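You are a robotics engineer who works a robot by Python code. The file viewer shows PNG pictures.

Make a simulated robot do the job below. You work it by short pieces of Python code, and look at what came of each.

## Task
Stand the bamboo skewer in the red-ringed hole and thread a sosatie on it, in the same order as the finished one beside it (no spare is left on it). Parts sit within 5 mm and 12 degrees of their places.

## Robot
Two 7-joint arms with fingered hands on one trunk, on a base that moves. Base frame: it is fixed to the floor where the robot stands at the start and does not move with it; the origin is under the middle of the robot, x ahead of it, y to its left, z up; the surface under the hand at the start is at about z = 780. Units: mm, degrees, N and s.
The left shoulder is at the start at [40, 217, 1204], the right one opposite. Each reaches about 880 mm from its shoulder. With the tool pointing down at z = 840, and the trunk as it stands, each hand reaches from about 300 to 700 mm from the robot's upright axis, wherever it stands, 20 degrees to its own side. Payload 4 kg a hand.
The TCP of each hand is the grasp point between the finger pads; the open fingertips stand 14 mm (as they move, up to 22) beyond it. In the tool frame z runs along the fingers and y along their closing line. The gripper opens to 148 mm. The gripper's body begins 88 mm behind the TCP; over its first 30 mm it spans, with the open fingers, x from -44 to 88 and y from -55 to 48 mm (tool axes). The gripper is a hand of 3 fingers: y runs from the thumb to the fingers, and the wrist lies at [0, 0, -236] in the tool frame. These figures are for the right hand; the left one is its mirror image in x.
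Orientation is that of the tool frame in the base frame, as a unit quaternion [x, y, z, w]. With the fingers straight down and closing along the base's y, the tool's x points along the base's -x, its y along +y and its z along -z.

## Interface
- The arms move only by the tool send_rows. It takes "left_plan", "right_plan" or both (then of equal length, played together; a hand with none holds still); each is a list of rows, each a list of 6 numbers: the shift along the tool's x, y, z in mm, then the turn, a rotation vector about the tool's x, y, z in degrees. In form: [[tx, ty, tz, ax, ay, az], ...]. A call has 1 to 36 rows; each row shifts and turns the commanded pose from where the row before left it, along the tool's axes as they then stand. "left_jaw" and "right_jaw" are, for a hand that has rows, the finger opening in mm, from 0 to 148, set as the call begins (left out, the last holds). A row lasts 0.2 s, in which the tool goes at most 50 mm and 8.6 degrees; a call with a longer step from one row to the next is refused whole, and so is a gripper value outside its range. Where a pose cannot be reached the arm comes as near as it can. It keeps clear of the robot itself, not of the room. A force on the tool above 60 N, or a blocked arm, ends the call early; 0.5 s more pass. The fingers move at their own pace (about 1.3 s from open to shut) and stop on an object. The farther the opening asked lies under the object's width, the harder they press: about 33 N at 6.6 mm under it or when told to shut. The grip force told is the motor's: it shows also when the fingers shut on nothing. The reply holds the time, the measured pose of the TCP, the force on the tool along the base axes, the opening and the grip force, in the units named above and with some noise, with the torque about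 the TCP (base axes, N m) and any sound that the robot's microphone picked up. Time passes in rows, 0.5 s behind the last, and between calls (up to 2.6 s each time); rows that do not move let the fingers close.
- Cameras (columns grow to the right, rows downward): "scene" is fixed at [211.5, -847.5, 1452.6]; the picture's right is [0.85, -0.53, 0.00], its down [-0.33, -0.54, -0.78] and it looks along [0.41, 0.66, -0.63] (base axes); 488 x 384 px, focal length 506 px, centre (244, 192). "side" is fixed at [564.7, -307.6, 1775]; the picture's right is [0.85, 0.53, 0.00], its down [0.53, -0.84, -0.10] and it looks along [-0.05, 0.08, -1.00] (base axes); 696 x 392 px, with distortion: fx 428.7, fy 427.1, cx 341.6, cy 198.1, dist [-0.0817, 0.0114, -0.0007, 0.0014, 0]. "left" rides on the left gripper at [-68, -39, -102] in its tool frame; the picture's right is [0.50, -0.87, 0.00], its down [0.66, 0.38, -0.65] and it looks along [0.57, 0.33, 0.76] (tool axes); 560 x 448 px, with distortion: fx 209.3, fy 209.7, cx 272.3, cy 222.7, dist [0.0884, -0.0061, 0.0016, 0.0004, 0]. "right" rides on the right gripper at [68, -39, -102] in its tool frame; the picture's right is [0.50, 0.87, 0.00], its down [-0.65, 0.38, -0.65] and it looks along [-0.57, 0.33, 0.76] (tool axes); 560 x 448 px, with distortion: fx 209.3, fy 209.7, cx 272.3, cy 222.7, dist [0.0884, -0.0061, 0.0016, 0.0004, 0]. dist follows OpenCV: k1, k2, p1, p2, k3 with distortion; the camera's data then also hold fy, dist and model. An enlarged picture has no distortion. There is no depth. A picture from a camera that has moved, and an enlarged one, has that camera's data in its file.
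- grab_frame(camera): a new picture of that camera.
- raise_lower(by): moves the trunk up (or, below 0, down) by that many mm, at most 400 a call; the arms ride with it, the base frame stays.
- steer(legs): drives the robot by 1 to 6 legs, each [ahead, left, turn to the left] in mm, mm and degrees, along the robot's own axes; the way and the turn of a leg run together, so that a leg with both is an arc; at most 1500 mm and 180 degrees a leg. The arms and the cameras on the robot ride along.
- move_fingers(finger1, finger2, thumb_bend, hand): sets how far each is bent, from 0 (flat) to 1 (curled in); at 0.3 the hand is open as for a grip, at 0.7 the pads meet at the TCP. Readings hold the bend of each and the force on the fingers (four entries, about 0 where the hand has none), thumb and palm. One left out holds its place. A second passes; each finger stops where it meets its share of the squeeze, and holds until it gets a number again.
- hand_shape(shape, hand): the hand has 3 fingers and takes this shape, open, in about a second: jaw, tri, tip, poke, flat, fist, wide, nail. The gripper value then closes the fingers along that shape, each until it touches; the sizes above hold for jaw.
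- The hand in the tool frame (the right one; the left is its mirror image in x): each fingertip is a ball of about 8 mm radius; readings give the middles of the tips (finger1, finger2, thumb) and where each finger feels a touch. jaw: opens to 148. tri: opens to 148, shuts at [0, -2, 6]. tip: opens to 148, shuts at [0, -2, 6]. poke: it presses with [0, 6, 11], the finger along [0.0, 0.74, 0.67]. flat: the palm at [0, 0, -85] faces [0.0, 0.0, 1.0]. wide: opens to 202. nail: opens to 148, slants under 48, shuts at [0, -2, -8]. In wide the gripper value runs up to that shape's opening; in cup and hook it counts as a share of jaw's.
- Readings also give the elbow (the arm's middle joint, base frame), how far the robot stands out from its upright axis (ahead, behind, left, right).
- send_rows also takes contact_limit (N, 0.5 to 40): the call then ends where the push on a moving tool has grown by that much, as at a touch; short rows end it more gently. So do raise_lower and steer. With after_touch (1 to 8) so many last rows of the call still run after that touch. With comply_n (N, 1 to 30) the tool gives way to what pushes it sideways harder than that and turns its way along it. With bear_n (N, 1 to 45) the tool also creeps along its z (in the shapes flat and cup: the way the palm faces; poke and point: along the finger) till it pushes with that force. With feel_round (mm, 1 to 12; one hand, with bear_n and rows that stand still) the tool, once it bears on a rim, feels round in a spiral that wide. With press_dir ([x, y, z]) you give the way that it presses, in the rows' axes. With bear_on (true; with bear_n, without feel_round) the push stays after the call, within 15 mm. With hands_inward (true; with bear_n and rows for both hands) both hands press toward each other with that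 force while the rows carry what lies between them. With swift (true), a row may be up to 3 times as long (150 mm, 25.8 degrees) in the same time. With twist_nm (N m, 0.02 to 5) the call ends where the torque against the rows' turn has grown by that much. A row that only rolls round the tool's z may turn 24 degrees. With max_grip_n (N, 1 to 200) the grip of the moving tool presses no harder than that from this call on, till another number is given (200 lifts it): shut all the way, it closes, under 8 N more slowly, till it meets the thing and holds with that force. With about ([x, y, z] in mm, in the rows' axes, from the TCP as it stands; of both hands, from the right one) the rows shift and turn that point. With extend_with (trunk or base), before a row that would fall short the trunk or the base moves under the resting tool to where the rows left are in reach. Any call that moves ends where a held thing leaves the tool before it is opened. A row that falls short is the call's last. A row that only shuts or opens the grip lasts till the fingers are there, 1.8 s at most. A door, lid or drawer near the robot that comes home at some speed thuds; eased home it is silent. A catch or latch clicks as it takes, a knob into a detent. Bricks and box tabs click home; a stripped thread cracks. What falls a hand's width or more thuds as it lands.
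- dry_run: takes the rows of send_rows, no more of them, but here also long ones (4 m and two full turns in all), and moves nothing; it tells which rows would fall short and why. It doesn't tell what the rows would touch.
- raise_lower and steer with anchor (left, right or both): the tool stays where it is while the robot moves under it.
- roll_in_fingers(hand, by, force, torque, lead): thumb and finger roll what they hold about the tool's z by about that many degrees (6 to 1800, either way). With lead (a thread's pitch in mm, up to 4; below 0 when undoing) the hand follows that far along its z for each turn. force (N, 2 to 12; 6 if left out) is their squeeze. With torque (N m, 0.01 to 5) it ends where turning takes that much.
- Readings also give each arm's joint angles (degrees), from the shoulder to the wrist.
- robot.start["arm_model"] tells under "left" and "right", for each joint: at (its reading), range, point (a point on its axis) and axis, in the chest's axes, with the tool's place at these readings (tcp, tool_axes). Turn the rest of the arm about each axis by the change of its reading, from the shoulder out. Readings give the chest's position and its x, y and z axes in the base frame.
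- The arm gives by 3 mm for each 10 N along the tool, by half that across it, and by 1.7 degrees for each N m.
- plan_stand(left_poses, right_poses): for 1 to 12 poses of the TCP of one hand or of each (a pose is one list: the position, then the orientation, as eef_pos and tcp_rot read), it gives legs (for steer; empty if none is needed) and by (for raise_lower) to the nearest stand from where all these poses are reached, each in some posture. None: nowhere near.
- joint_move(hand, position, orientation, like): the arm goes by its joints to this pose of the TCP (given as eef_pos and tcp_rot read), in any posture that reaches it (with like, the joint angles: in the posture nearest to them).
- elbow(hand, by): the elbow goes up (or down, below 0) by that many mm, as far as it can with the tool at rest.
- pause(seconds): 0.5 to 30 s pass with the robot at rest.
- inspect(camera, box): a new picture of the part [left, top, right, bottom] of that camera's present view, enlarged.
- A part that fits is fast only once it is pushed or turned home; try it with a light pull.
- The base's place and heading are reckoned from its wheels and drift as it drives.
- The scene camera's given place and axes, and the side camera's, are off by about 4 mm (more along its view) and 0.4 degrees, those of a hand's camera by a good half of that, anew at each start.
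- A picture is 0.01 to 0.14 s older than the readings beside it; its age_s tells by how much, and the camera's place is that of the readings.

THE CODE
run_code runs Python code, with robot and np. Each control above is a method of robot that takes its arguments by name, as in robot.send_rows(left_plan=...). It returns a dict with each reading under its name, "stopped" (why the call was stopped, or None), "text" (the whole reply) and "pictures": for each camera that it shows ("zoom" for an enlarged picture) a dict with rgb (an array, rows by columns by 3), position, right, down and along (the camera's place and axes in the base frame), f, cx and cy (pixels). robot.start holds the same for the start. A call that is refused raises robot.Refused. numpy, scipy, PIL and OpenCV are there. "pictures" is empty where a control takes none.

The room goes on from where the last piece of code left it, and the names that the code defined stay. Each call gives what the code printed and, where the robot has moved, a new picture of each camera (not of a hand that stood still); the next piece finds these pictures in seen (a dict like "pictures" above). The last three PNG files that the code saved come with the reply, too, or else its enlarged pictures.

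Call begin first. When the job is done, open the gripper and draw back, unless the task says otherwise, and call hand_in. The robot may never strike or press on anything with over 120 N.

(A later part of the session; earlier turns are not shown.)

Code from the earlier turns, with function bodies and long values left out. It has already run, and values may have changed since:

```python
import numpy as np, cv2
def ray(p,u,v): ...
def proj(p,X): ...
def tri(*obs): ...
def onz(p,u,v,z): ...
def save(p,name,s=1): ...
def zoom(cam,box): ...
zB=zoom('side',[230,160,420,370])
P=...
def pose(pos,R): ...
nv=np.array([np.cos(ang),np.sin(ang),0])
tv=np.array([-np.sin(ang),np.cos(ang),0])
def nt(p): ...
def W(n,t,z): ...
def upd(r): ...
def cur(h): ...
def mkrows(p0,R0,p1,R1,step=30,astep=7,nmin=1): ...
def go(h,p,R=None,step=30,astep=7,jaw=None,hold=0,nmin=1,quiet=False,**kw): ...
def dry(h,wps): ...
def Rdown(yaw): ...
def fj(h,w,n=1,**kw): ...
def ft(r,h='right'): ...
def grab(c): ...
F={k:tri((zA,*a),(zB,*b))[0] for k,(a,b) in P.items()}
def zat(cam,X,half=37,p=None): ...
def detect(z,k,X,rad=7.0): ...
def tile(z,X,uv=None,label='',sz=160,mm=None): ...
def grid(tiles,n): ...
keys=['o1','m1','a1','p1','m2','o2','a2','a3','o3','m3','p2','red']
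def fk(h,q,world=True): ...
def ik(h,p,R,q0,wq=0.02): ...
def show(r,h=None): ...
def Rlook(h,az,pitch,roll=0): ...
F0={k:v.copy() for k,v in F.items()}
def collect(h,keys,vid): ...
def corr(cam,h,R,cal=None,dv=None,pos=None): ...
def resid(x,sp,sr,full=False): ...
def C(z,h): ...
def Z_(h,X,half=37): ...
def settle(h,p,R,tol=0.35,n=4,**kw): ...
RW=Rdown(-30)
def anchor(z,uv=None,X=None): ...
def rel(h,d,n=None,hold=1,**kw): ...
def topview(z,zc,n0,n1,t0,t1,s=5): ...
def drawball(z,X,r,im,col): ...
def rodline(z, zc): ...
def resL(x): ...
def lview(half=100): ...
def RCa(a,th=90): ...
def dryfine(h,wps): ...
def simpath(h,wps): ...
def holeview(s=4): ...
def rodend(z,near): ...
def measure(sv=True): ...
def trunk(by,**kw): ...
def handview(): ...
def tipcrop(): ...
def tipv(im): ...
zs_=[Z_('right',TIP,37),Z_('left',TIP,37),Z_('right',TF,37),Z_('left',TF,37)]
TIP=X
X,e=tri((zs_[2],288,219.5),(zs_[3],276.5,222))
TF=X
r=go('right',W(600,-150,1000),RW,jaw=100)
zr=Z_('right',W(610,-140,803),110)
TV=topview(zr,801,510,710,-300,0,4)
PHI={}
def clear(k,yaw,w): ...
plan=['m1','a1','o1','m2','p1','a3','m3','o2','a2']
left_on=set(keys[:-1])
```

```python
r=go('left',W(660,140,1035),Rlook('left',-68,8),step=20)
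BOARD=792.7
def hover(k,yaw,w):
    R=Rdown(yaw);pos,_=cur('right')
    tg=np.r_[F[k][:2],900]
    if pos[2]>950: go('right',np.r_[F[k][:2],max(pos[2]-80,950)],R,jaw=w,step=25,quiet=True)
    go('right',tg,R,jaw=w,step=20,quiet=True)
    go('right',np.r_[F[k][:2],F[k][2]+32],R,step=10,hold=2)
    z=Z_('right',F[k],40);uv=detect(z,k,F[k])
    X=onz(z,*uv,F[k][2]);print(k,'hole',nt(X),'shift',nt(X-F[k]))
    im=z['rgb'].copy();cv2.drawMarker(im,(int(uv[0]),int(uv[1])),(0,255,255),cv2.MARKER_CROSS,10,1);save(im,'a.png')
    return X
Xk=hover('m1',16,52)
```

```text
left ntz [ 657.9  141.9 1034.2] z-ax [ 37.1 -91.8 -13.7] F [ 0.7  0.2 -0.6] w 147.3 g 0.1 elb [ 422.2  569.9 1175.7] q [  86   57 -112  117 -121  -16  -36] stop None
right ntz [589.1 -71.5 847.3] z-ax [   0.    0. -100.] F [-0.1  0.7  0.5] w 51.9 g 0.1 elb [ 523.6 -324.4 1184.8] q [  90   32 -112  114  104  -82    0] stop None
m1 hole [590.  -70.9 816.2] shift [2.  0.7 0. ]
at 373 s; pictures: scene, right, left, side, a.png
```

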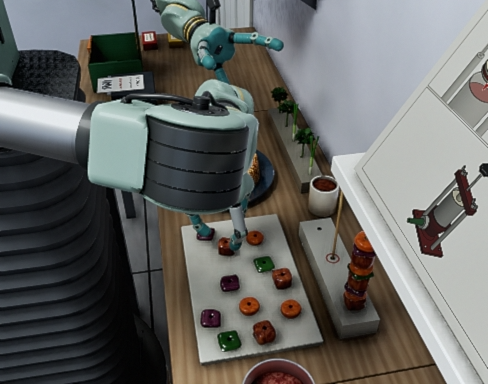

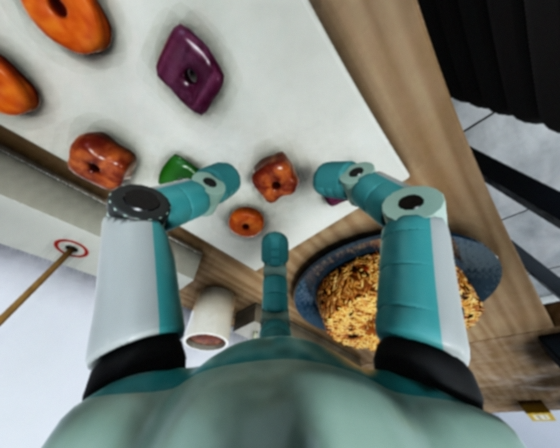

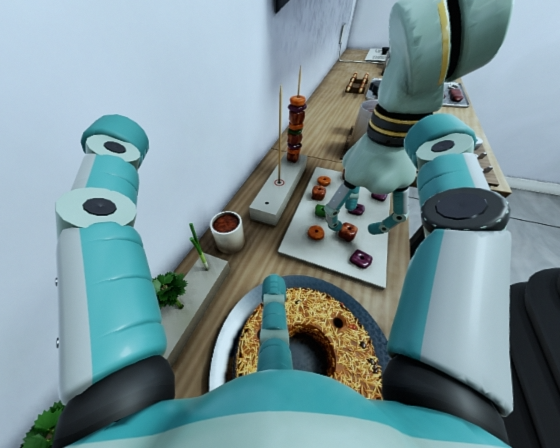

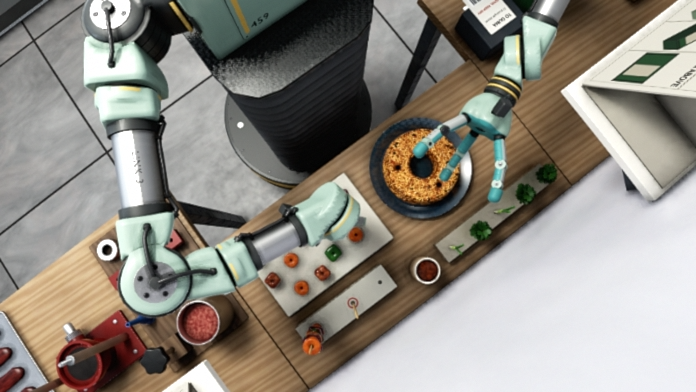

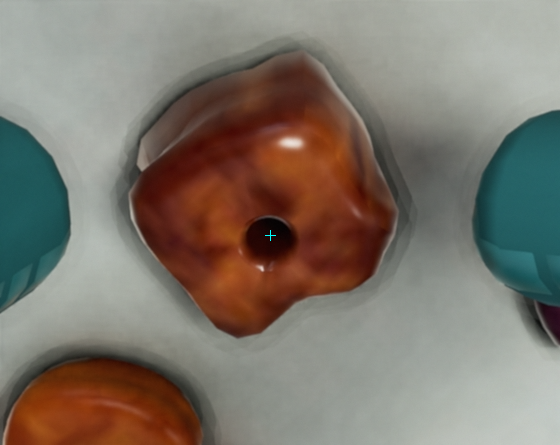

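```python
def pick(k,X,zg,grip=8,touch=False):
    R=cur('right')[1]
    xy=(X[:2]+F[k][:2])/2
    r=go('right',np.r_[xy,zg+4],R,step=5,contact_limit=3)
    if r['stopped']: return None
    if touch:
        r=rel('right',[0,0,-9],n=9,hold=0,contact_limit=2.0)
        print('touch z',r['right_eef_pos'][2])
    else:
        r=go('right',np.r_[xy,zg],R,step=2,contact_limit=3,hold=1)
    return r
def grip_lift(k,grip=8):
    r=fj('right',0,12,max_grip_n=grip);ft(r)
    if r['stopped']: print(r['stopped']);r=fj('right',0,6,max_grip_n=grip);ft(r)
    r=upd(robot.pause(seconds=0.6));show(r,'right');ft(r)
    pos,R=cur('right');HZ[k]=pos[2]-F[k][2];BZ[k]=pos[2]-BOARD
    r=rel('right',[0,0,12],n=4,hold=0)
    r=rel('right',[0,0,28],n=4,hold=1);ft(r)
    return inhand(k)
def inhand(k):
    pos,R=cur('right');Xp=pos+R.apply([0,0,HZ[k]])
    z=Z_('right',Xp,45);uv=detect(z,k,Xp,rad=8);zl=Z_('left',Xp-[0,0,5],37)
    im=z['rgb'].copy()
    if uv is not None:
        o,d=ray(z,*uv);ol=R.inv().apply(o-pos);dl=R.inv().apply(d);H=ol+dl*(HZ[k]-ol[2])/dl[2]
        cv2.drawMarker(im,(int(uv[0]),int(uv[1])),(0,255,255),cv2.MARKER_CROSS,10,1);print('hole in tool',H)
    else: H=None
    save(np.hstack([im[:440],zl['rgb'][:440]]),'a.png',1.3)
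    return H
HZ={};BZ={}
r=pick('m1',Xk,814)
if r and not r['stopped']: H=grip_lift('m1')
```

```text
right ntz [588.5 -71.2 819.4] z-ax [   0.    0. -100.] F [ 0.5  0.3 -0.5] w 51.9 g 0.1 elb [ 522.  -323.2 1166.3] q [  86   32 -113  111  100  -81    0] stop None
right ntz [590.9 -72.2 814.4] z-ax [   0.2    0.1 -100. ] F [-0.2  0.3  1.6] w 51.9 g 0.1 elb [ 522.4 -320.8 1161.9] q [  85   32 -113  111   99  -81   -1] stop None
jaw 28.4 8.2 [0.63, 0.62, 0.63] [[17.2, 11.3, 4.8], [-19.7, 11.7, 4.5], [0.0, -19.9, 6.0]] [5.4, 6.8, 0.0, 0.0, 6.7, 0.1]
right ntz [590.5 -72.4 814. ] z-ax [   0.2    0.1 -100. ] F [-0.7 -0.8 -0.3] w 28.4 g 8.8 elb [ 522.4 -320.8 1161.9] q [  85   32 -113  111   99  -81   -1] stop None
  >> right_touch: [[12.8, 9.8, 5.1], [-16.7, 6.5, 4.6], [-1.4, -15.4, 6.2]]
jaw 28.4 8.8 [0.63, 0.62, 0.63] [[17.2, 11.3, 4.8], [-19.7, 11.7, 4.5], [0.0, -19.9, 6.0]] [5.4, 6.8, 0.0, 0.0, 6.6, 0.0]
right ntz [590.  -73.  824.5] z-ax [   0.3   -0.1 -100. ] F [0.8 0.2 0.5] w 28.4 g 8.3 elb [ 521.1 -322.4 1169.2] q [  87   32 -113  112  100  -81    0] stop None
  >> right_touch: [[13.4, 9.1, 4.7], [-16.5, 6.7, 4.7], [-1.3, -14.7, 6.0]]
right ntz [590.5 -71.9 852.7] z-ax [   0.3   -0.1 -100. ] F [-0.3 -0.4 -0.3] w 28.3 g 8.1 elb [ 521.4 -328.3 1192.3] q [  90   32 -112  114  104  -83    1] stop None
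  >> right_touch: [[12.8, 9.2, 4.8], [-17.3, 8.0, 4.6], [-1.8, -15.2, 4.4]]
jaw 28.3 8.1 [0.63, 0.62, 0.63] [[17.2, 11.3, 4.8], [-19.7, 11.7, 4.5], [0.0, -19.9, 6.0]] [5.4, 7.9, 0.1, 0.1, 7.9, 0.0]
hole in tool [-2.   3.2 -2.2]
at 382 s; pictures: scene, right, side, a.png
```

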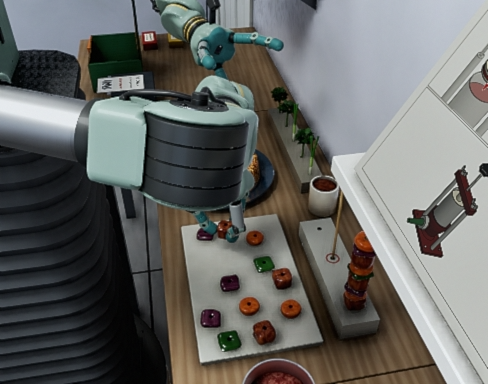

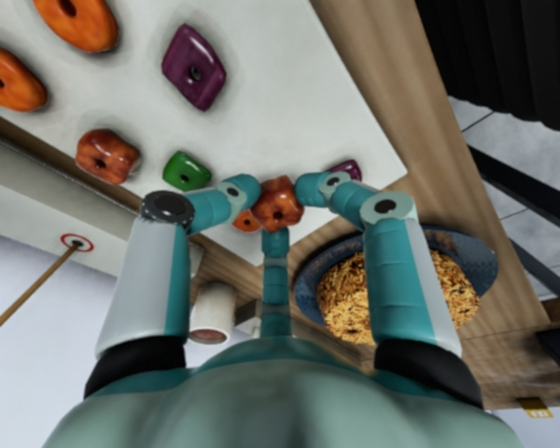

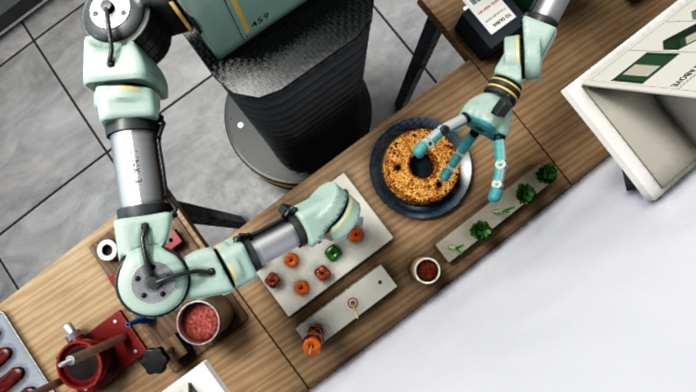

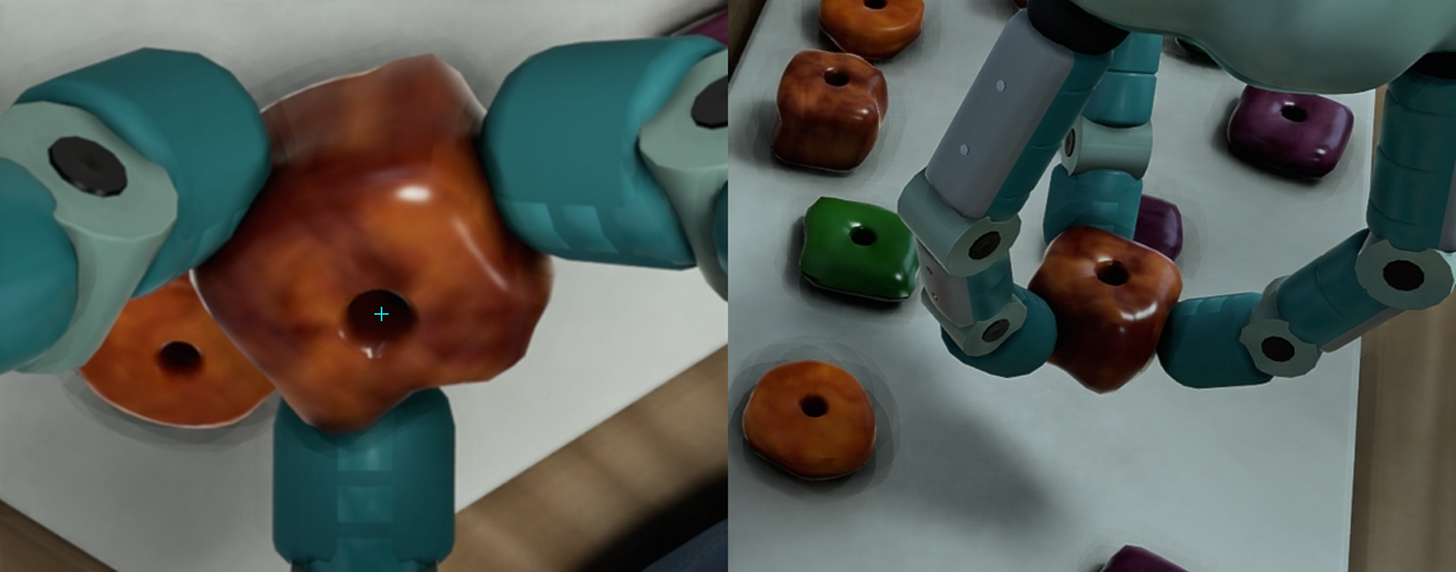

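```python
def carry(k,H,gap=30):
    pos,R=cur('right')
    r=go('right',np.r_[pos[:2],pos[2]+60],R,step=20,quiet=True)
    if r['stopped']: show(r,'right');return r
    zz=TIP[2]+BZ[k]+gap
    r=go('right',W(660,-140,zz+10),RW,step=20,astep=6,quiet=True)
    if r['stopped']: show(r,'right');return r
    tg=np.r_[TIP[:2],zz]-RW.apply([H[0],H[1],0])
    r=go('right',tg+[0,0,8],RW,step=15,quiet=True)
    r=go('right',tg,RW,step=4,hold=2);ft(r)
    return r
def findtip(z,X,rad=9):
    im=cv2.GaussianBlur(z['rgb'].astype(np.float32),(0,0),0.7);R_,G_,B_=im[...,0],im[...,1],im[...,2]
    u,v=proj(z,X)[0];s=z['f']/((X-z['position'])@z['along'])
    up=proj(z,X+[0,0,10])[0]-[u,v];up/=np.linalg.norm(up);pr=np.array([-up[1],up[0]])
    H_,Wd=R_.shape;yy,xx=np.mgrid[:H_,:Wd];al=((xx+.5-u)*up[0]+(yy+.5-v)*up[1])/s;la=((xx+.5-u)*pr[0]+(yy+.5-v)*pr[1])/s
    m=((R_-B_)>0.12*R_)&((R_-B_)>6)&(G_>0.66*R_)&(G_>B_)&(abs(la)<rad)&(al<6)&(al>-22)
    n,lab,st,ce=cv2.connectedComponentsWithStats(m.astype(np.uint8))
    if n<2: return None
    i=1+np.argmax(st[1:,4]);mm=lab==i;top=al[mm].max()
    sel=mm&(al>top-1.2)
    return np.array([u,v])+s*(up*(top-0.2)+pr*la[sel].mean())
def mark(im,uv,col=(0,255,255)):
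    if uv is not None: cv2.drawMarker(im,(int(uv[0]),int(uv[1])),col,cv2.MARKER_CROSS,9,1)
def tipviews(k,H):
    pos,R=cur('right');Xp=pos+R.apply(H)
    zr=Z_('right',(Xp+TIP)/2,42);zl=Z_('left',(Xp+TIP)/2,37)
    tr=findtip(zr,TIP);tl=findtip(zl,TIP);hr=detect(zr,k,Xp,rad=8)
    a=zr['rgb'].copy();b=zl['rgb'].copy();mark(a,tr);mark(a,hr);mark(b,tl)
    save(np.hstack([a[:440],b[:440]]),'a.png',1.4)
    return zr,zl,tr,tl,hr
H=np.array([-1.5,2.9,-3.0])
r=carry('m1',H)
zr,zl,tr,tl,hr=tipviews('m1',H)
X,e=tri((zr,*tr),(zl,*tl));print('tip',nt(X),e,'right only',nt(onz(zr,*tr,1016.4)))
pos,R=cur('right');print('hole',nt(onz(zr,*hr,pos[2]+3.0)))
```

```text
right ntz [ 759.4 -147.8 1067.6] z-ax [   0.2    0.4 -100. ] F [ 0.4 -0.5  0.1] w 27.1 g 8.0 elb [ 518.3 -295.2 1317.5] q [ 112   27 -114   70  145 -102   10] stop None
  >> right_touch: [[13.4, 9.5, 5.9], [-17.0, 8.6, 6.2], [-2.6, -13.7, 5.7]]
jaw 27.1 8.0 [0.63, 0.62, 0.63] [[17.4, 10.5, 4.9], [-20.0, 11.2, 5.4], [0.1, -19.3, 5.8]] [4.3, 8.0, 0.1, 0.0, 7.7, 0.0]
tip [ 762.6 -144.6 1016.2] [0.2 0.2] right only [ 762.7 -144.6 1016.4]
hole [ 760.1 -145.2 1070.6]
at 389 s; pictures: scene, right, side, a.png
```

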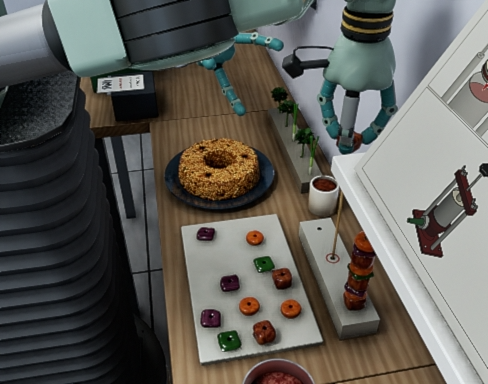

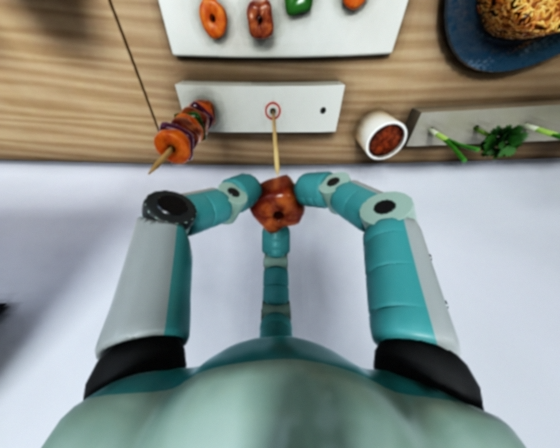

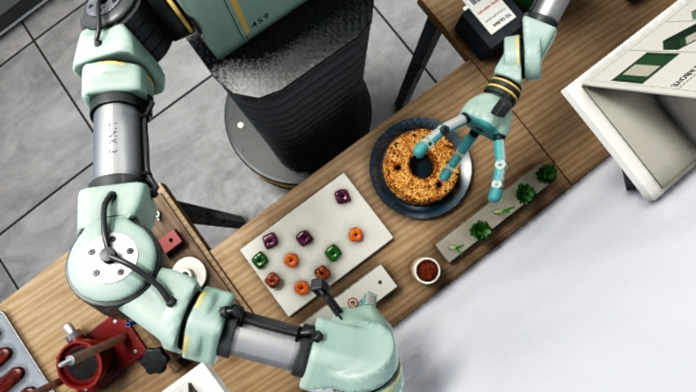

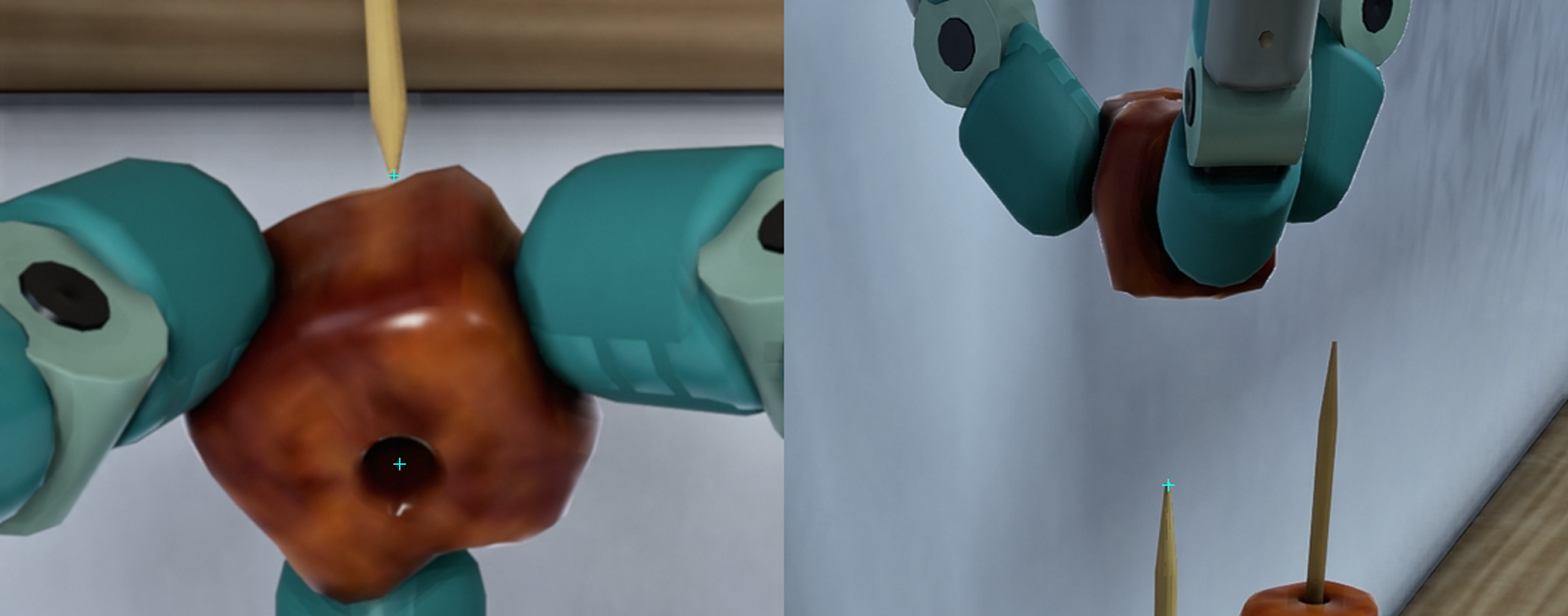

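```python
Tm=X.copy()
cr=anchor(zr,tr,Tm);cl=anchor(zl,tl,Tm)
Xh,e=tri((cr,*hr),(cl,(1177-784)/1.4,96/1.4));print('hole rel tip',nt(Xh-Tm),e,'tool',R.inv().apply(Xh-pos))
def latoff(c,uv,X):
    o,d=ray(c,*uv);dh=(X-o)[:2];D=np.linalg.norm(dh);dh/=D;s_=D/(d[:2]@dh);Pp=o+d*s_
    return (Pp-X)[:2]@np.array([dh[1],-dh[0]]),Pp[2]
for uv in [(1113,288),(1277,280),(1093,200),(1102,105),(1190,297)]:
    print(uv,np.round(latoff(cl,((uv[0]-784)/1.4,uv[1]/1.4),Tm),1))
print(nt(cl['position']))
zs=zoom('scene',[305,105,385,170]);save(zs,'a.png',2)
```

```text
hole rel tip [-1.  -0.3 54.6] [1.5 1.5] tool [-0.6  3.6 -3.2]
(1113, 288) [ -10.4 1046. ]
(1277, 280) [  18.  1047.4]
(1093, 200) [ -13.9 1058.1]
(1102, 105) [ -12.4 1070.5]
(1190, 297) [   3.  1044.8]
[ 628.1  224.1 1126.6]
at 389 s; pictures: a.png
```

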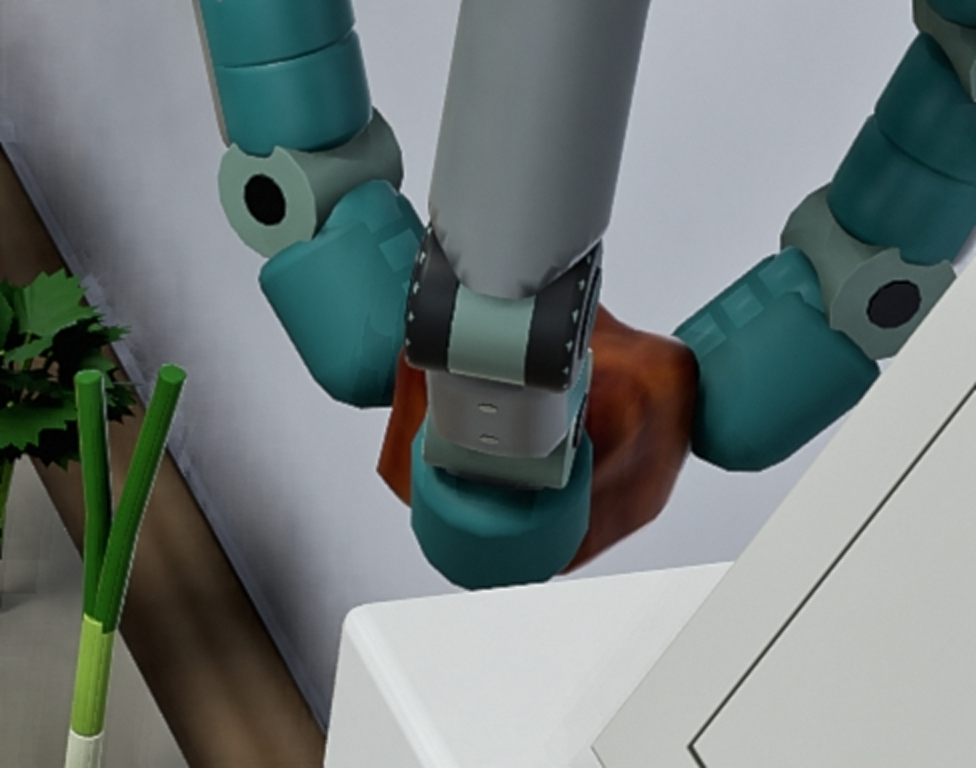

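```python
r=rel('right',W(3.0,0.6,-12),n=4,hold=0)
r=rel('right',W(0,0,-13),n=4,hold=2);ft(r)
pos,R=cur('right');Xp=pos+R.apply(H)
def overlay(k,H,T):
    pos,R=cur('right');Xp=pos+R.apply(H)
    zr=Z_('right',Xp-[0,0,18],50);zl=Z_('left',Xp-[0,0,18],37)
    out=[]
    for z in(zr,zl):
        im=z['rgb'].copy()
        for s_ in range(-40,45,3):
            q=proj(z,T+(T-F['red'])/np.linalg.norm(T-F['red'])*s_)[0];cv2.circle(im,(int(q[0]),int(q[1])),0,(0,255,255),-1)
        out.append(im[:440])
    hr=detect(zr,k,Xp,rad=8)
    if hr is not None: print('hole rel tip',nt(onz(zr,*hr,Xp[2])-T))
    save(np.hstack(out),'a.png',1.4);return zr,zl
zr,zl=overlay('m1',H,Tm)
```

```text
right ntz [ 762.8 -144.7 1054.6] z-ax [   0.     0.2 -100. ] F [-0.3  0.7  0. ] w 27.1 g 8.5 elb [ 517.7 -294.4 1309.3] q [ 111   27 -113   70  143 -101    9] stop None
  >> right_touch: [[12.9, 9.0, 6.0], [-17.0, 7.8, 6.8], [-2.1, -14.2, 5.6]]
right ntz [ 760.9 -146.1 1042.5] z-ax [   0.     0.2 -100. ] F [-0.4 -0.4 -0.6] w 27.1 g 8.0 elb [ 520.7 -297.8 1302.7] q [ 110   27 -113   71  142 -100    9] stop None
  >> right_touch: [[13.3, 8.4, 6.5], [-17.0, 8.6, 5.9], [-2.1, -13.8, 5.7]]
jaw 27.1 8.0 [0.63, 0.62, 0.63] [[17.4, 10.5, 4.9], [-20.0, 11.2, 5.4], [0.1, -19.3, 5.8]] [4.3, 7.9, 0.0, 0.0, 7.6, 0.0]
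hole rel tip [-0.  -0.5 29.3]
at 392 s; pictures: scene, right, side, a.png
```

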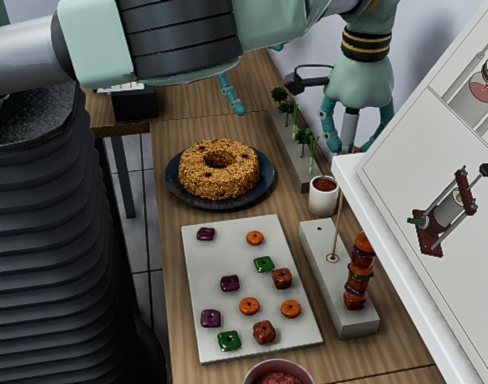

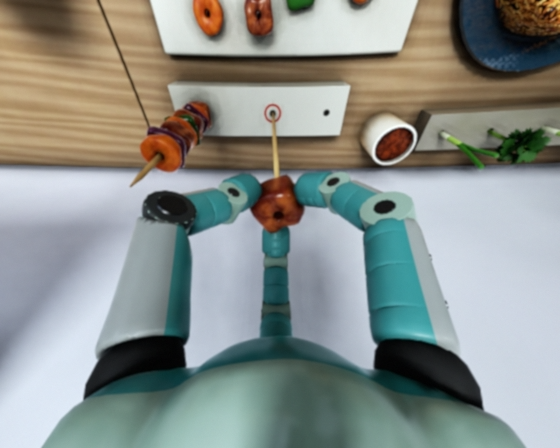

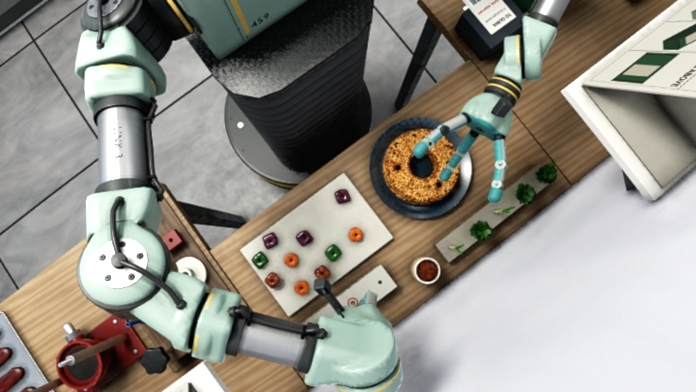

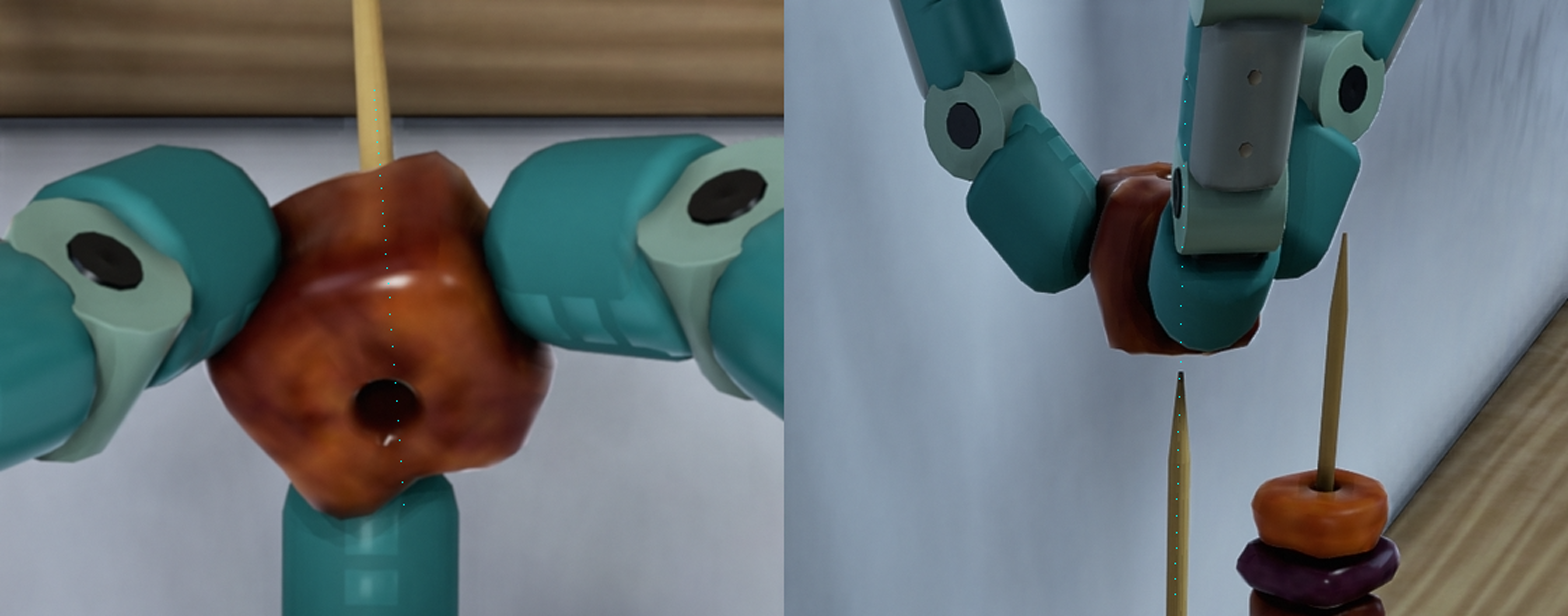

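```python
r=rel('right',W(0,0.5,-12),n=10,hold=0,contact_limit=2);ft(r)
if not r['stopped']: r=rel('right',W(0,0,-26),n=13,hold=1,contact_limit=2);ft(r)
zr,zl=overlay('m1',H,Tm)
```

```text
right ntz [ 761.6 -146.8 1031.6] z-ax [   0.2    0.4 -100. ] F [ 0.6 -0.1  1. ] w 27.1 g 7.8 elb [ 519.3 -297.6 1297.7] q [ 109   28 -113   71  140  -98    9] stop None
  >> right_touch: [[13.1, 8.8, 5.6], [-16.9, 8.0, 6.1], [-2.0, -14.2, 5.9]]
jaw 27.1 7.8 [0.63, 0.62, 0.63] [[17.4, 10.5, 4.9], [-20.0, 11.2, 5.4], [0.1, -19.3, 5.8]] [4.3, 8.0, 0.1, 0.1, 7.7, 0.0]
right ntz [ 762.5 -145.7 1005. ] z-ax [   0.     0.2 -100. ] F [-0.   0.3 -0.7] w 27.9 g 8.2 elb [ 527.  -297.9 1281.7] q [ 106   28 -113   72  137  -96    8] stop None
  >> right_touch: [[13.8, 7.5, 4.8], [-16.2, 6.9, 5.5], [-2.3, -15.3, 6.1]]
jaw 27.9 8.2 [0.63, 0.62, 0.63] [[17.4, 10.5, 4.9], [-19.8, 11.3, 5.2], [0.1, -20.1, 5.9]] [4.2, 8.2, 0.0, 0.0, 7.8, 0.0]
hole rel tip [ 2.  -0.  -8.2]
at 397 s; pictures: scene, right, side, a.png
```

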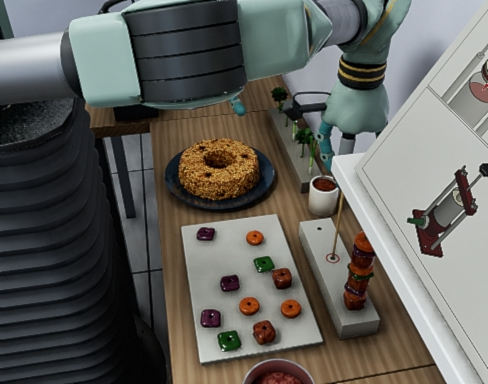

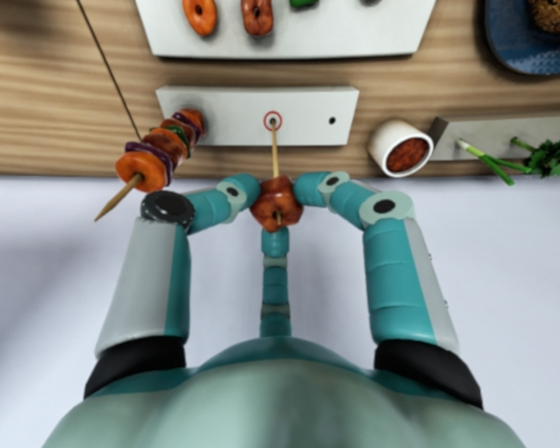

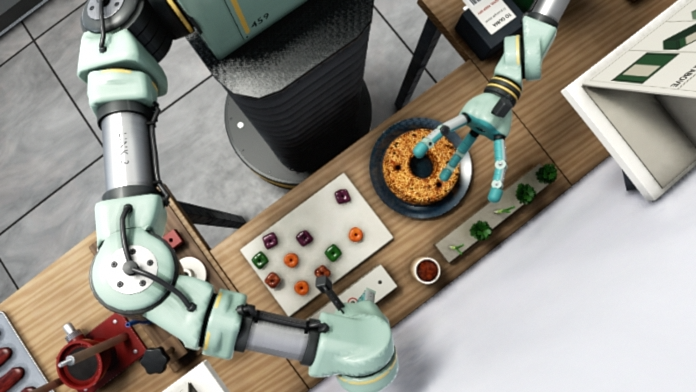

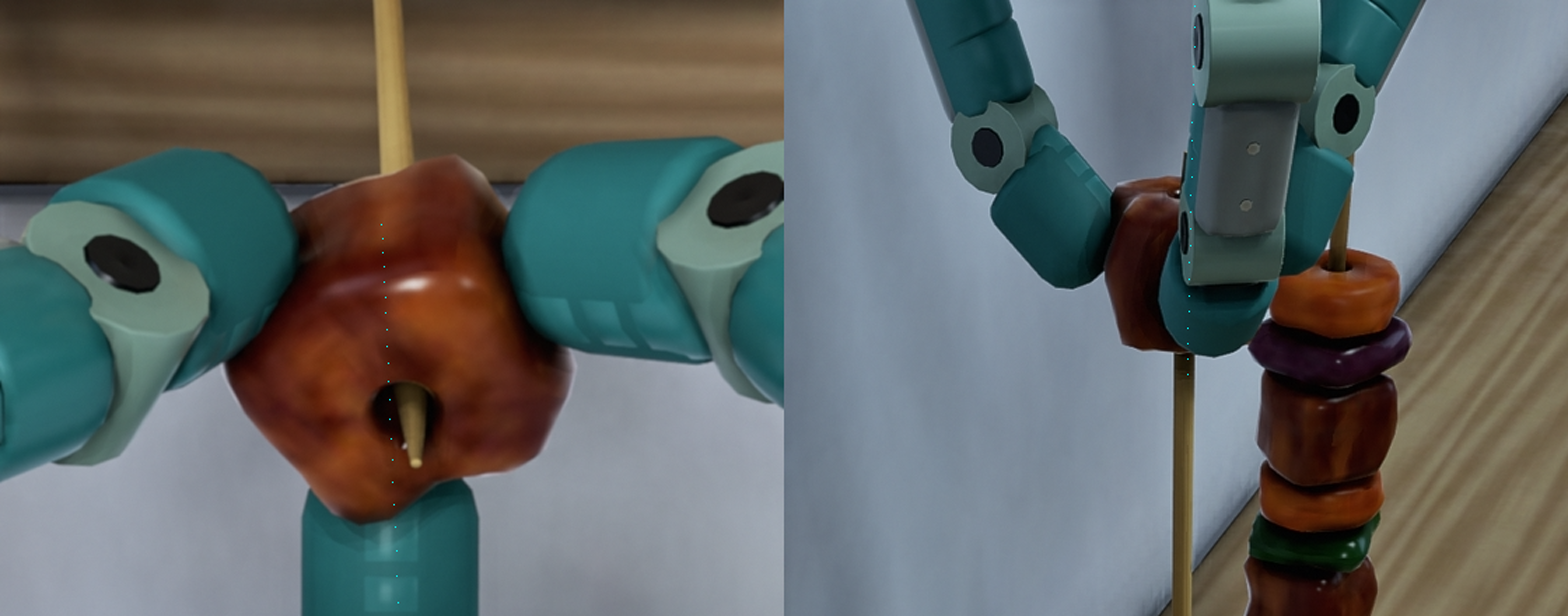

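```python
pos,R=cur('right')
r=rel('right',W(-1,-2.2,938.5-pos[2]),n=20,hold=1,contact_limit=2.5);ft(r)
zl=Z_('left',W(762,-148,950),75);save(zl,'b.png',1.6)
```

```text
right ntz [ 762.2 -146.8  939.1] z-ax [   0.2    0.4 -100. ] F [-0.1 -0.8 -0.2] w 27.9 g 7.7 elb [ 530.5 -299.4 1246.1] q [ 100   28 -114   73  130  -88    6] stop None
  >> right_touch: [[13.3, 7.8, 4.2], [-17.8, 6.8, 5.6], [-2.0, -14.4, 5.7]]
jaw 27.9 7.7 [0.63, 0.62, 0.63] [[17.4, 10.5, 4.9], [-19.8, 11.3, 5.2], [0.1, -20.1, 5.9]] [4.2, 8.1, 0.0, 0.0, 7.8, 0.0]
at 401 s; pictures: scene, right, side, b.png
```

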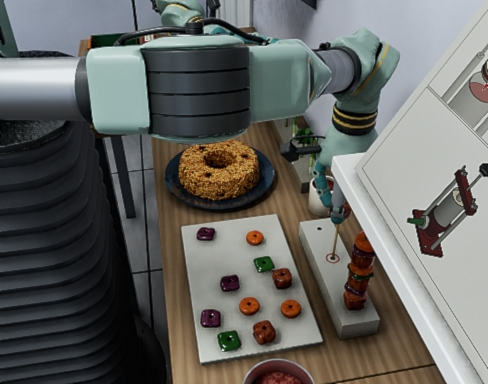

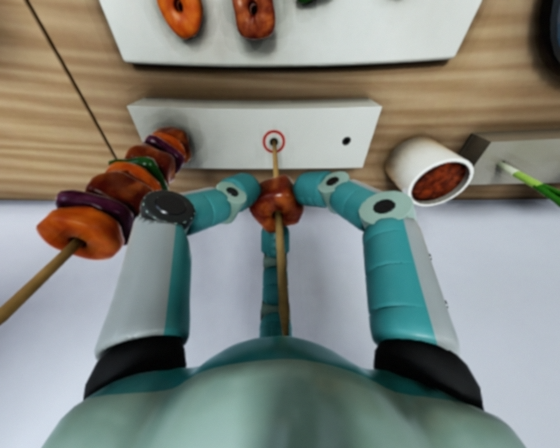

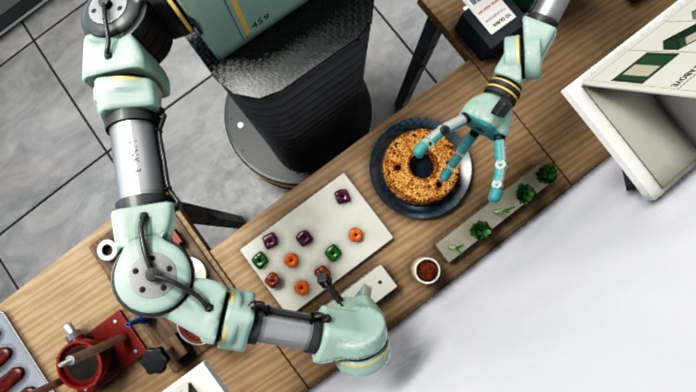

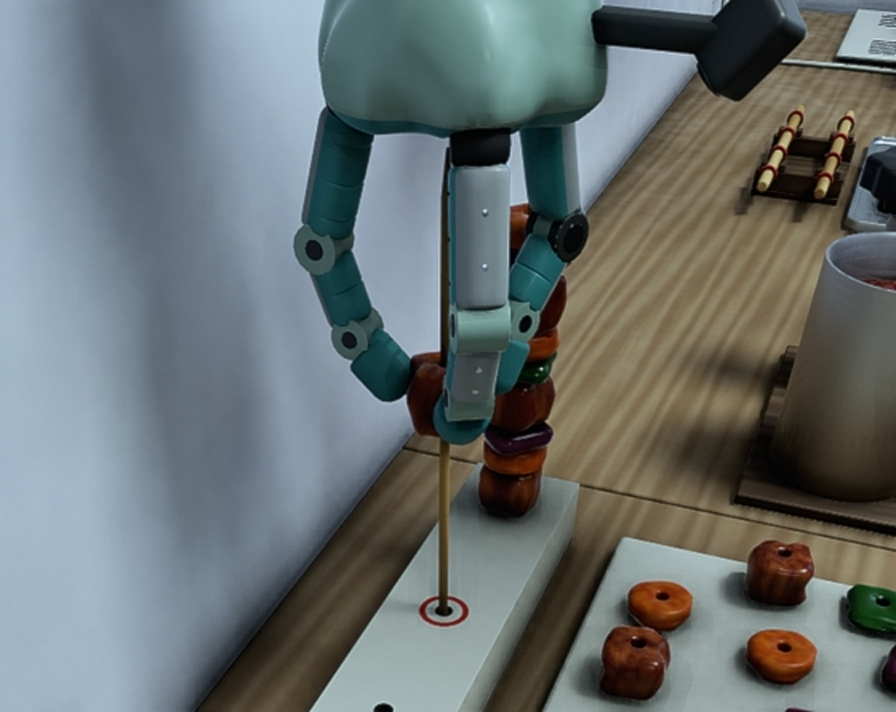

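```python
r=rel('right',W(0,0,-3),n=3,hold=0,contact_limit=2)
r=fj('right',44,5);show(r,'right');ft(r);print([l for l in r['text'].split('\n') if l.split(':')[0] not in r or 'sound' in l])
pos,R=cur('right')
r=go('right',np.r_[pos[:2],1050],RW,step=12,contact_limit=4)
zl=Z_('left',W(762,-148,910),70);save(zl,'b.png',1.6)
```

```text
right ntz [ 760.9 -146.9  934.9] z-ax [   0.     0.2 -100. ] F [0.1 0.6 0.3] w 27.9 g 8.1 elb [ 533.2 -299.1 1246.8] q [ 100   28 -114   73  130  -88    6] stop None
  >> right_touch: [[13.3, 8.5, 5.4], [-17.0, 6.6, 4.7], [-1.7, -15.5, 6.9]]
right ntz [ 761.1 -147.3  934.8] z-ax [   0.     0.2 -100. ] F [-0.4 -0.1 -0.2] w 43.6 g 0.0 elb [ 533.2 -299.1 1246.8] q [ 100   28 -114   73  130  -88    6] stop None
jaw 43.6 0.0 [0.59, 0.58, 0.58] [[24.6, 15.1, 6.3], [-25.7, 15.2, 6.5], [-0.4, -30.1, 6.5]] [0.1, 0.0, 0.0, 0.0, 0.0, 0.1]
[]
right ntz [ 762.4 -147.9 1050.9] z-ax [   0.2    0.4 -100. ] F [0.6 0.7 0. ] w 43.6 g 0.1 elb [ 515.5 -297.9 1311. ] q [ 111   27 -115   71  144 -100    8] stop None
at 410 s; pictures: scene, right, side, b.png
```

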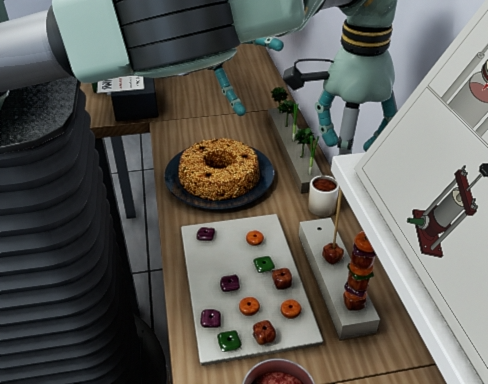

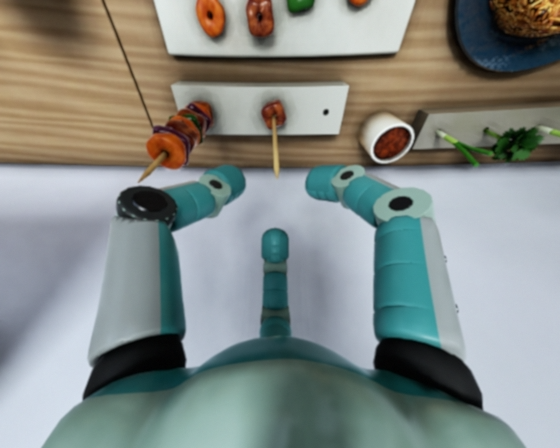

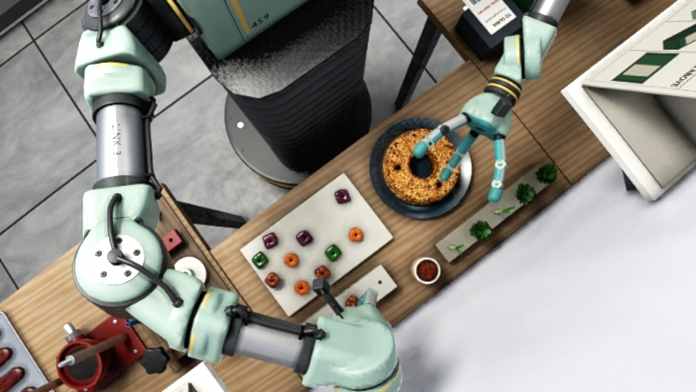

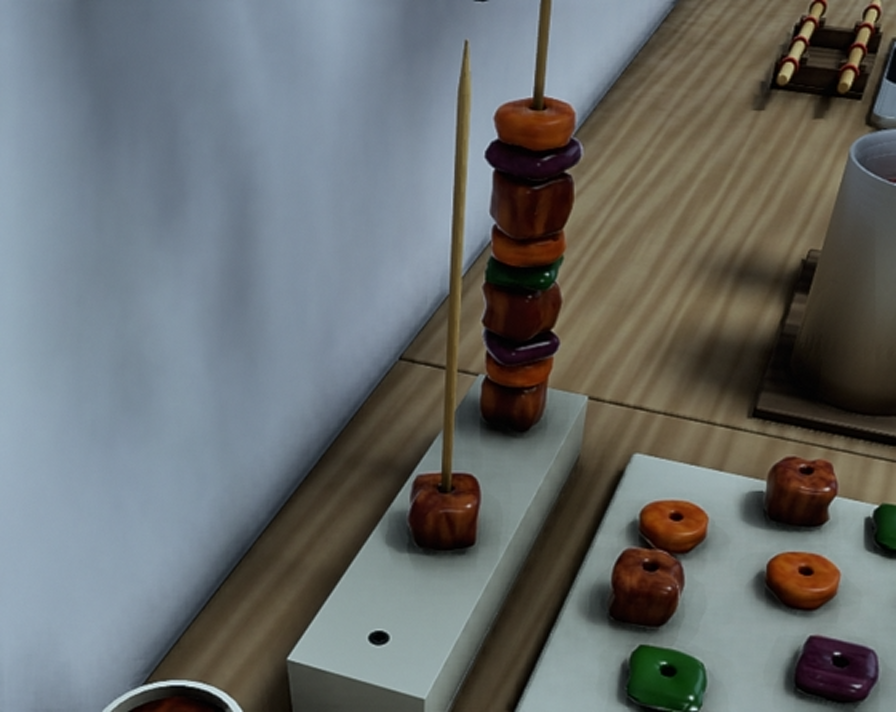

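```python
left_on.discard('m1')
def hover(k,yaw,w):
    R=Rdown(yaw);pos,R0=cur('right');c=nt(F[k])
    assert pos[2]>1040 or nt(pos)[0]<690
    if pos[2]>950:
        go('right',W(min(c[0],650),np.clip(c[1],-190,-70),max(pos[2],1050)),R,jaw=w,step=25,quiet=True)
        go('right',W(min(c[0],650),np.clip(c[1],-230,-30),940),R,step=25,quiet=True)
    go('right',np.r_[F[k][:2],880],R,jaw=w,step=20,quiet=True)
    go('right',np.r_[F[k][:2],max(F[k][2]+32,842)],R,step=10,hold=2)
    z=Z_('right',F[k],40);uv=detect(z,k,F[k])
    X=onz(z,*uv,F[k][2]);print(k,'hole',nt(X),'shift',nt(X-F[k]))
    im=z['rgb'].copy();mark(im,uv);save(im,'b.png')
    return X
Xk=hover('a1',-40,46)
r=pick('a1',Xk,808,touch=True);ft(r)
pos,R=cur('right');save(Z_('right',F['a1'],50),'a.png',1.4)
```

```text
right ntz [648.4 -50.6 842.1] z-ax [  -0.4    0.1 -100. ] F [-0.5  0.4  0.2] w 45.9 g 0.0 elb [ 547.5 -271.4 1220.6] q [  96   23 -123   98  111  -70   43] stop None
a1 hole [646.6 -51.3 803.3] shift [0.2 1.2 0. ]
right ntz [646.  -51.5 812.1] z-ax [  -0.4    0.1 -100. ] F [-0.7 -0.4  0. ] w 45.9 g 0.1 elb [ 545.9 -269.9 1199.2] q [  93   22 -123   97  107  -68   43] stop None
right ntz [646.9 -52.7 807.6] z-ax [  -0.4    0.1 -100. ] F [-0.2  0.   0.8] w 46.2 g 0.0 elb [ 546.7 -270.1 1192. ] q [  92   22 -123   96  107  -68   42] stop stopped in row 8 (right hand): the force on the tool changed by as much as was asked; the commanded pose now lies on the row's line, as far along as the tool got
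  >> right_touch: [-, [-25.4, 15.0, 15.4], -]
touch z 807.6
jaw 46.2 0.0 [0.58, 0.58, 0.58] [[26.5, 15.1, 6.6], [-27.4, 15.8, 6.1], [0.8, -30.9, 6.1]] [0.1, 0.5, 0.0, 0.0, 0.3, 0.0]
at 419 s; pictures: scene, right, side, b.png, a.png
```

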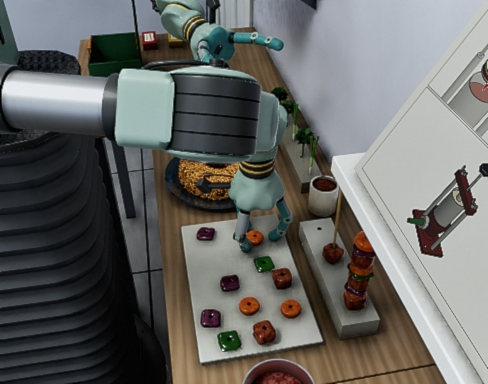

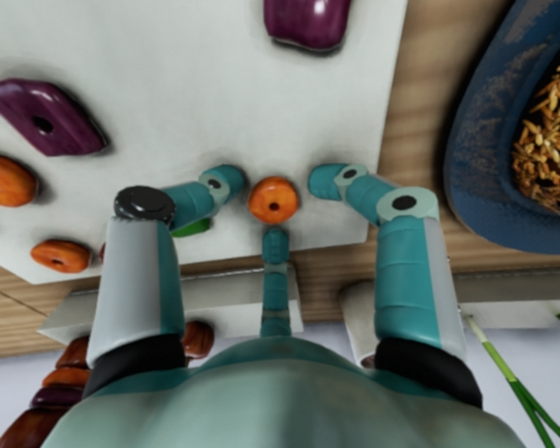

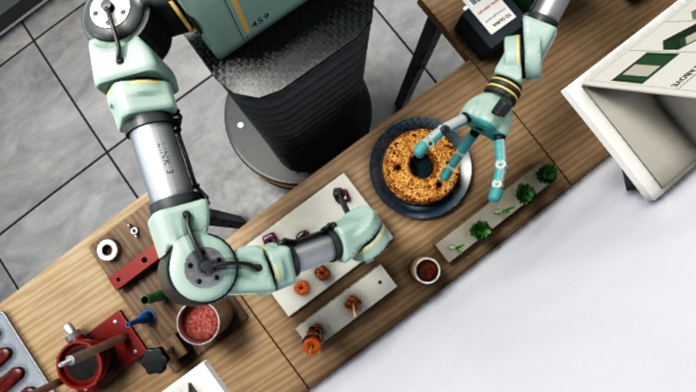

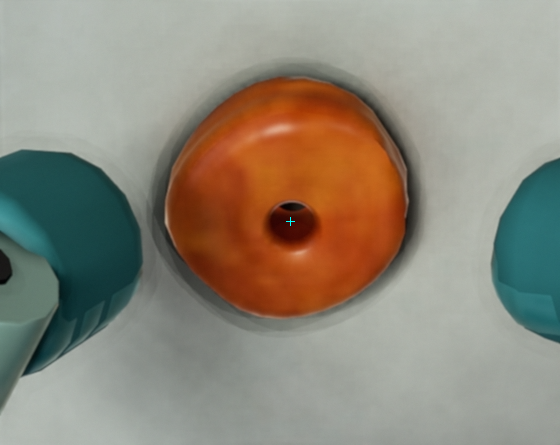

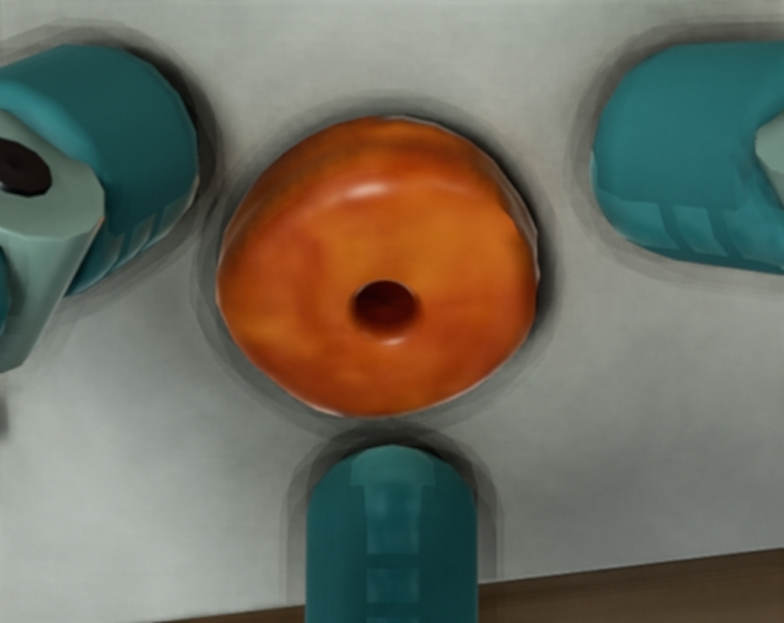

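```python
H=grip_lift('a1')
```

```text
jaw 28.5 7.6 [0.62, 0.63, 0.63] [[19.7, 10.6, 5.2], [-18.7, 11.0, 4.8], [0.3, -21.3, 6.3]] [6.3, 6.9, 0.0, 0.0, 8.1, 0.0]
right ntz [646.9 -52.8 807.5] z-ax [  -0.4    0.1 -100. ] F [0.  0.4 0. ] w 28.5 g 8.0 elb [ 546.7 -270.1 1192. ] q [  92   22 -123   96  107  -68   42] stop None
  >> right_touch: [[15.8, 6.9, 4.5], [-14.9, 7.3, 5.3], [0.2, -15.5, 5.9]]
jaw 28.5 8.0 [0.62, 0.63, 0.63] [[19.7, 10.6, 5.2], [-18.7, 11.0, 4.8], [0.3, -21.3, 6.3]] [6.3, 7.0, 0.0, 0.1, 8.1, 0.0]
right ntz [647.2 -50.9 819.4] z-ax [  -0.4    0.1 -100. ] F [-0.2 -0.4 -0.2] w 28.5 g 8.2 elb [ 546.5 -268.4 1204. ] q [  93   22 -123   97  108  -68   43] stop None
  >> right_touch: [[15.7, 7.3, 5.2], [-14.6, 7.3, 5.2], [0.0, -15.7, 6.4]]
right ntz [645.6 -50.2 846.5] z-ax [  -0.4    0.1 -100. ] F [0.8 0.7 1.1] w 29.0 g 7.7 elb [ 544.1 -275.4 1222.7] q [  97   23 -122   99  111  -70   43] stop None
  >> right_touch: [[15.1, 7.3, 5.0], [-14.5, 6.0, 5.3], [-0.2, -15.4, 6.6]]
jaw 29.0 7.7 [0.63, 0.63, 0.62] [[18.8, 11.3, 4.5], [-18.9, 9.7, 5.0], [0.3, -21.3, 6.3]] [6.5, 6.8, 0.0, 0.1, 8.2, 0.0]
hole in tool [-0.1  0.2  4.2]
at 426 s; pictures: scene, right, side, a.png
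```

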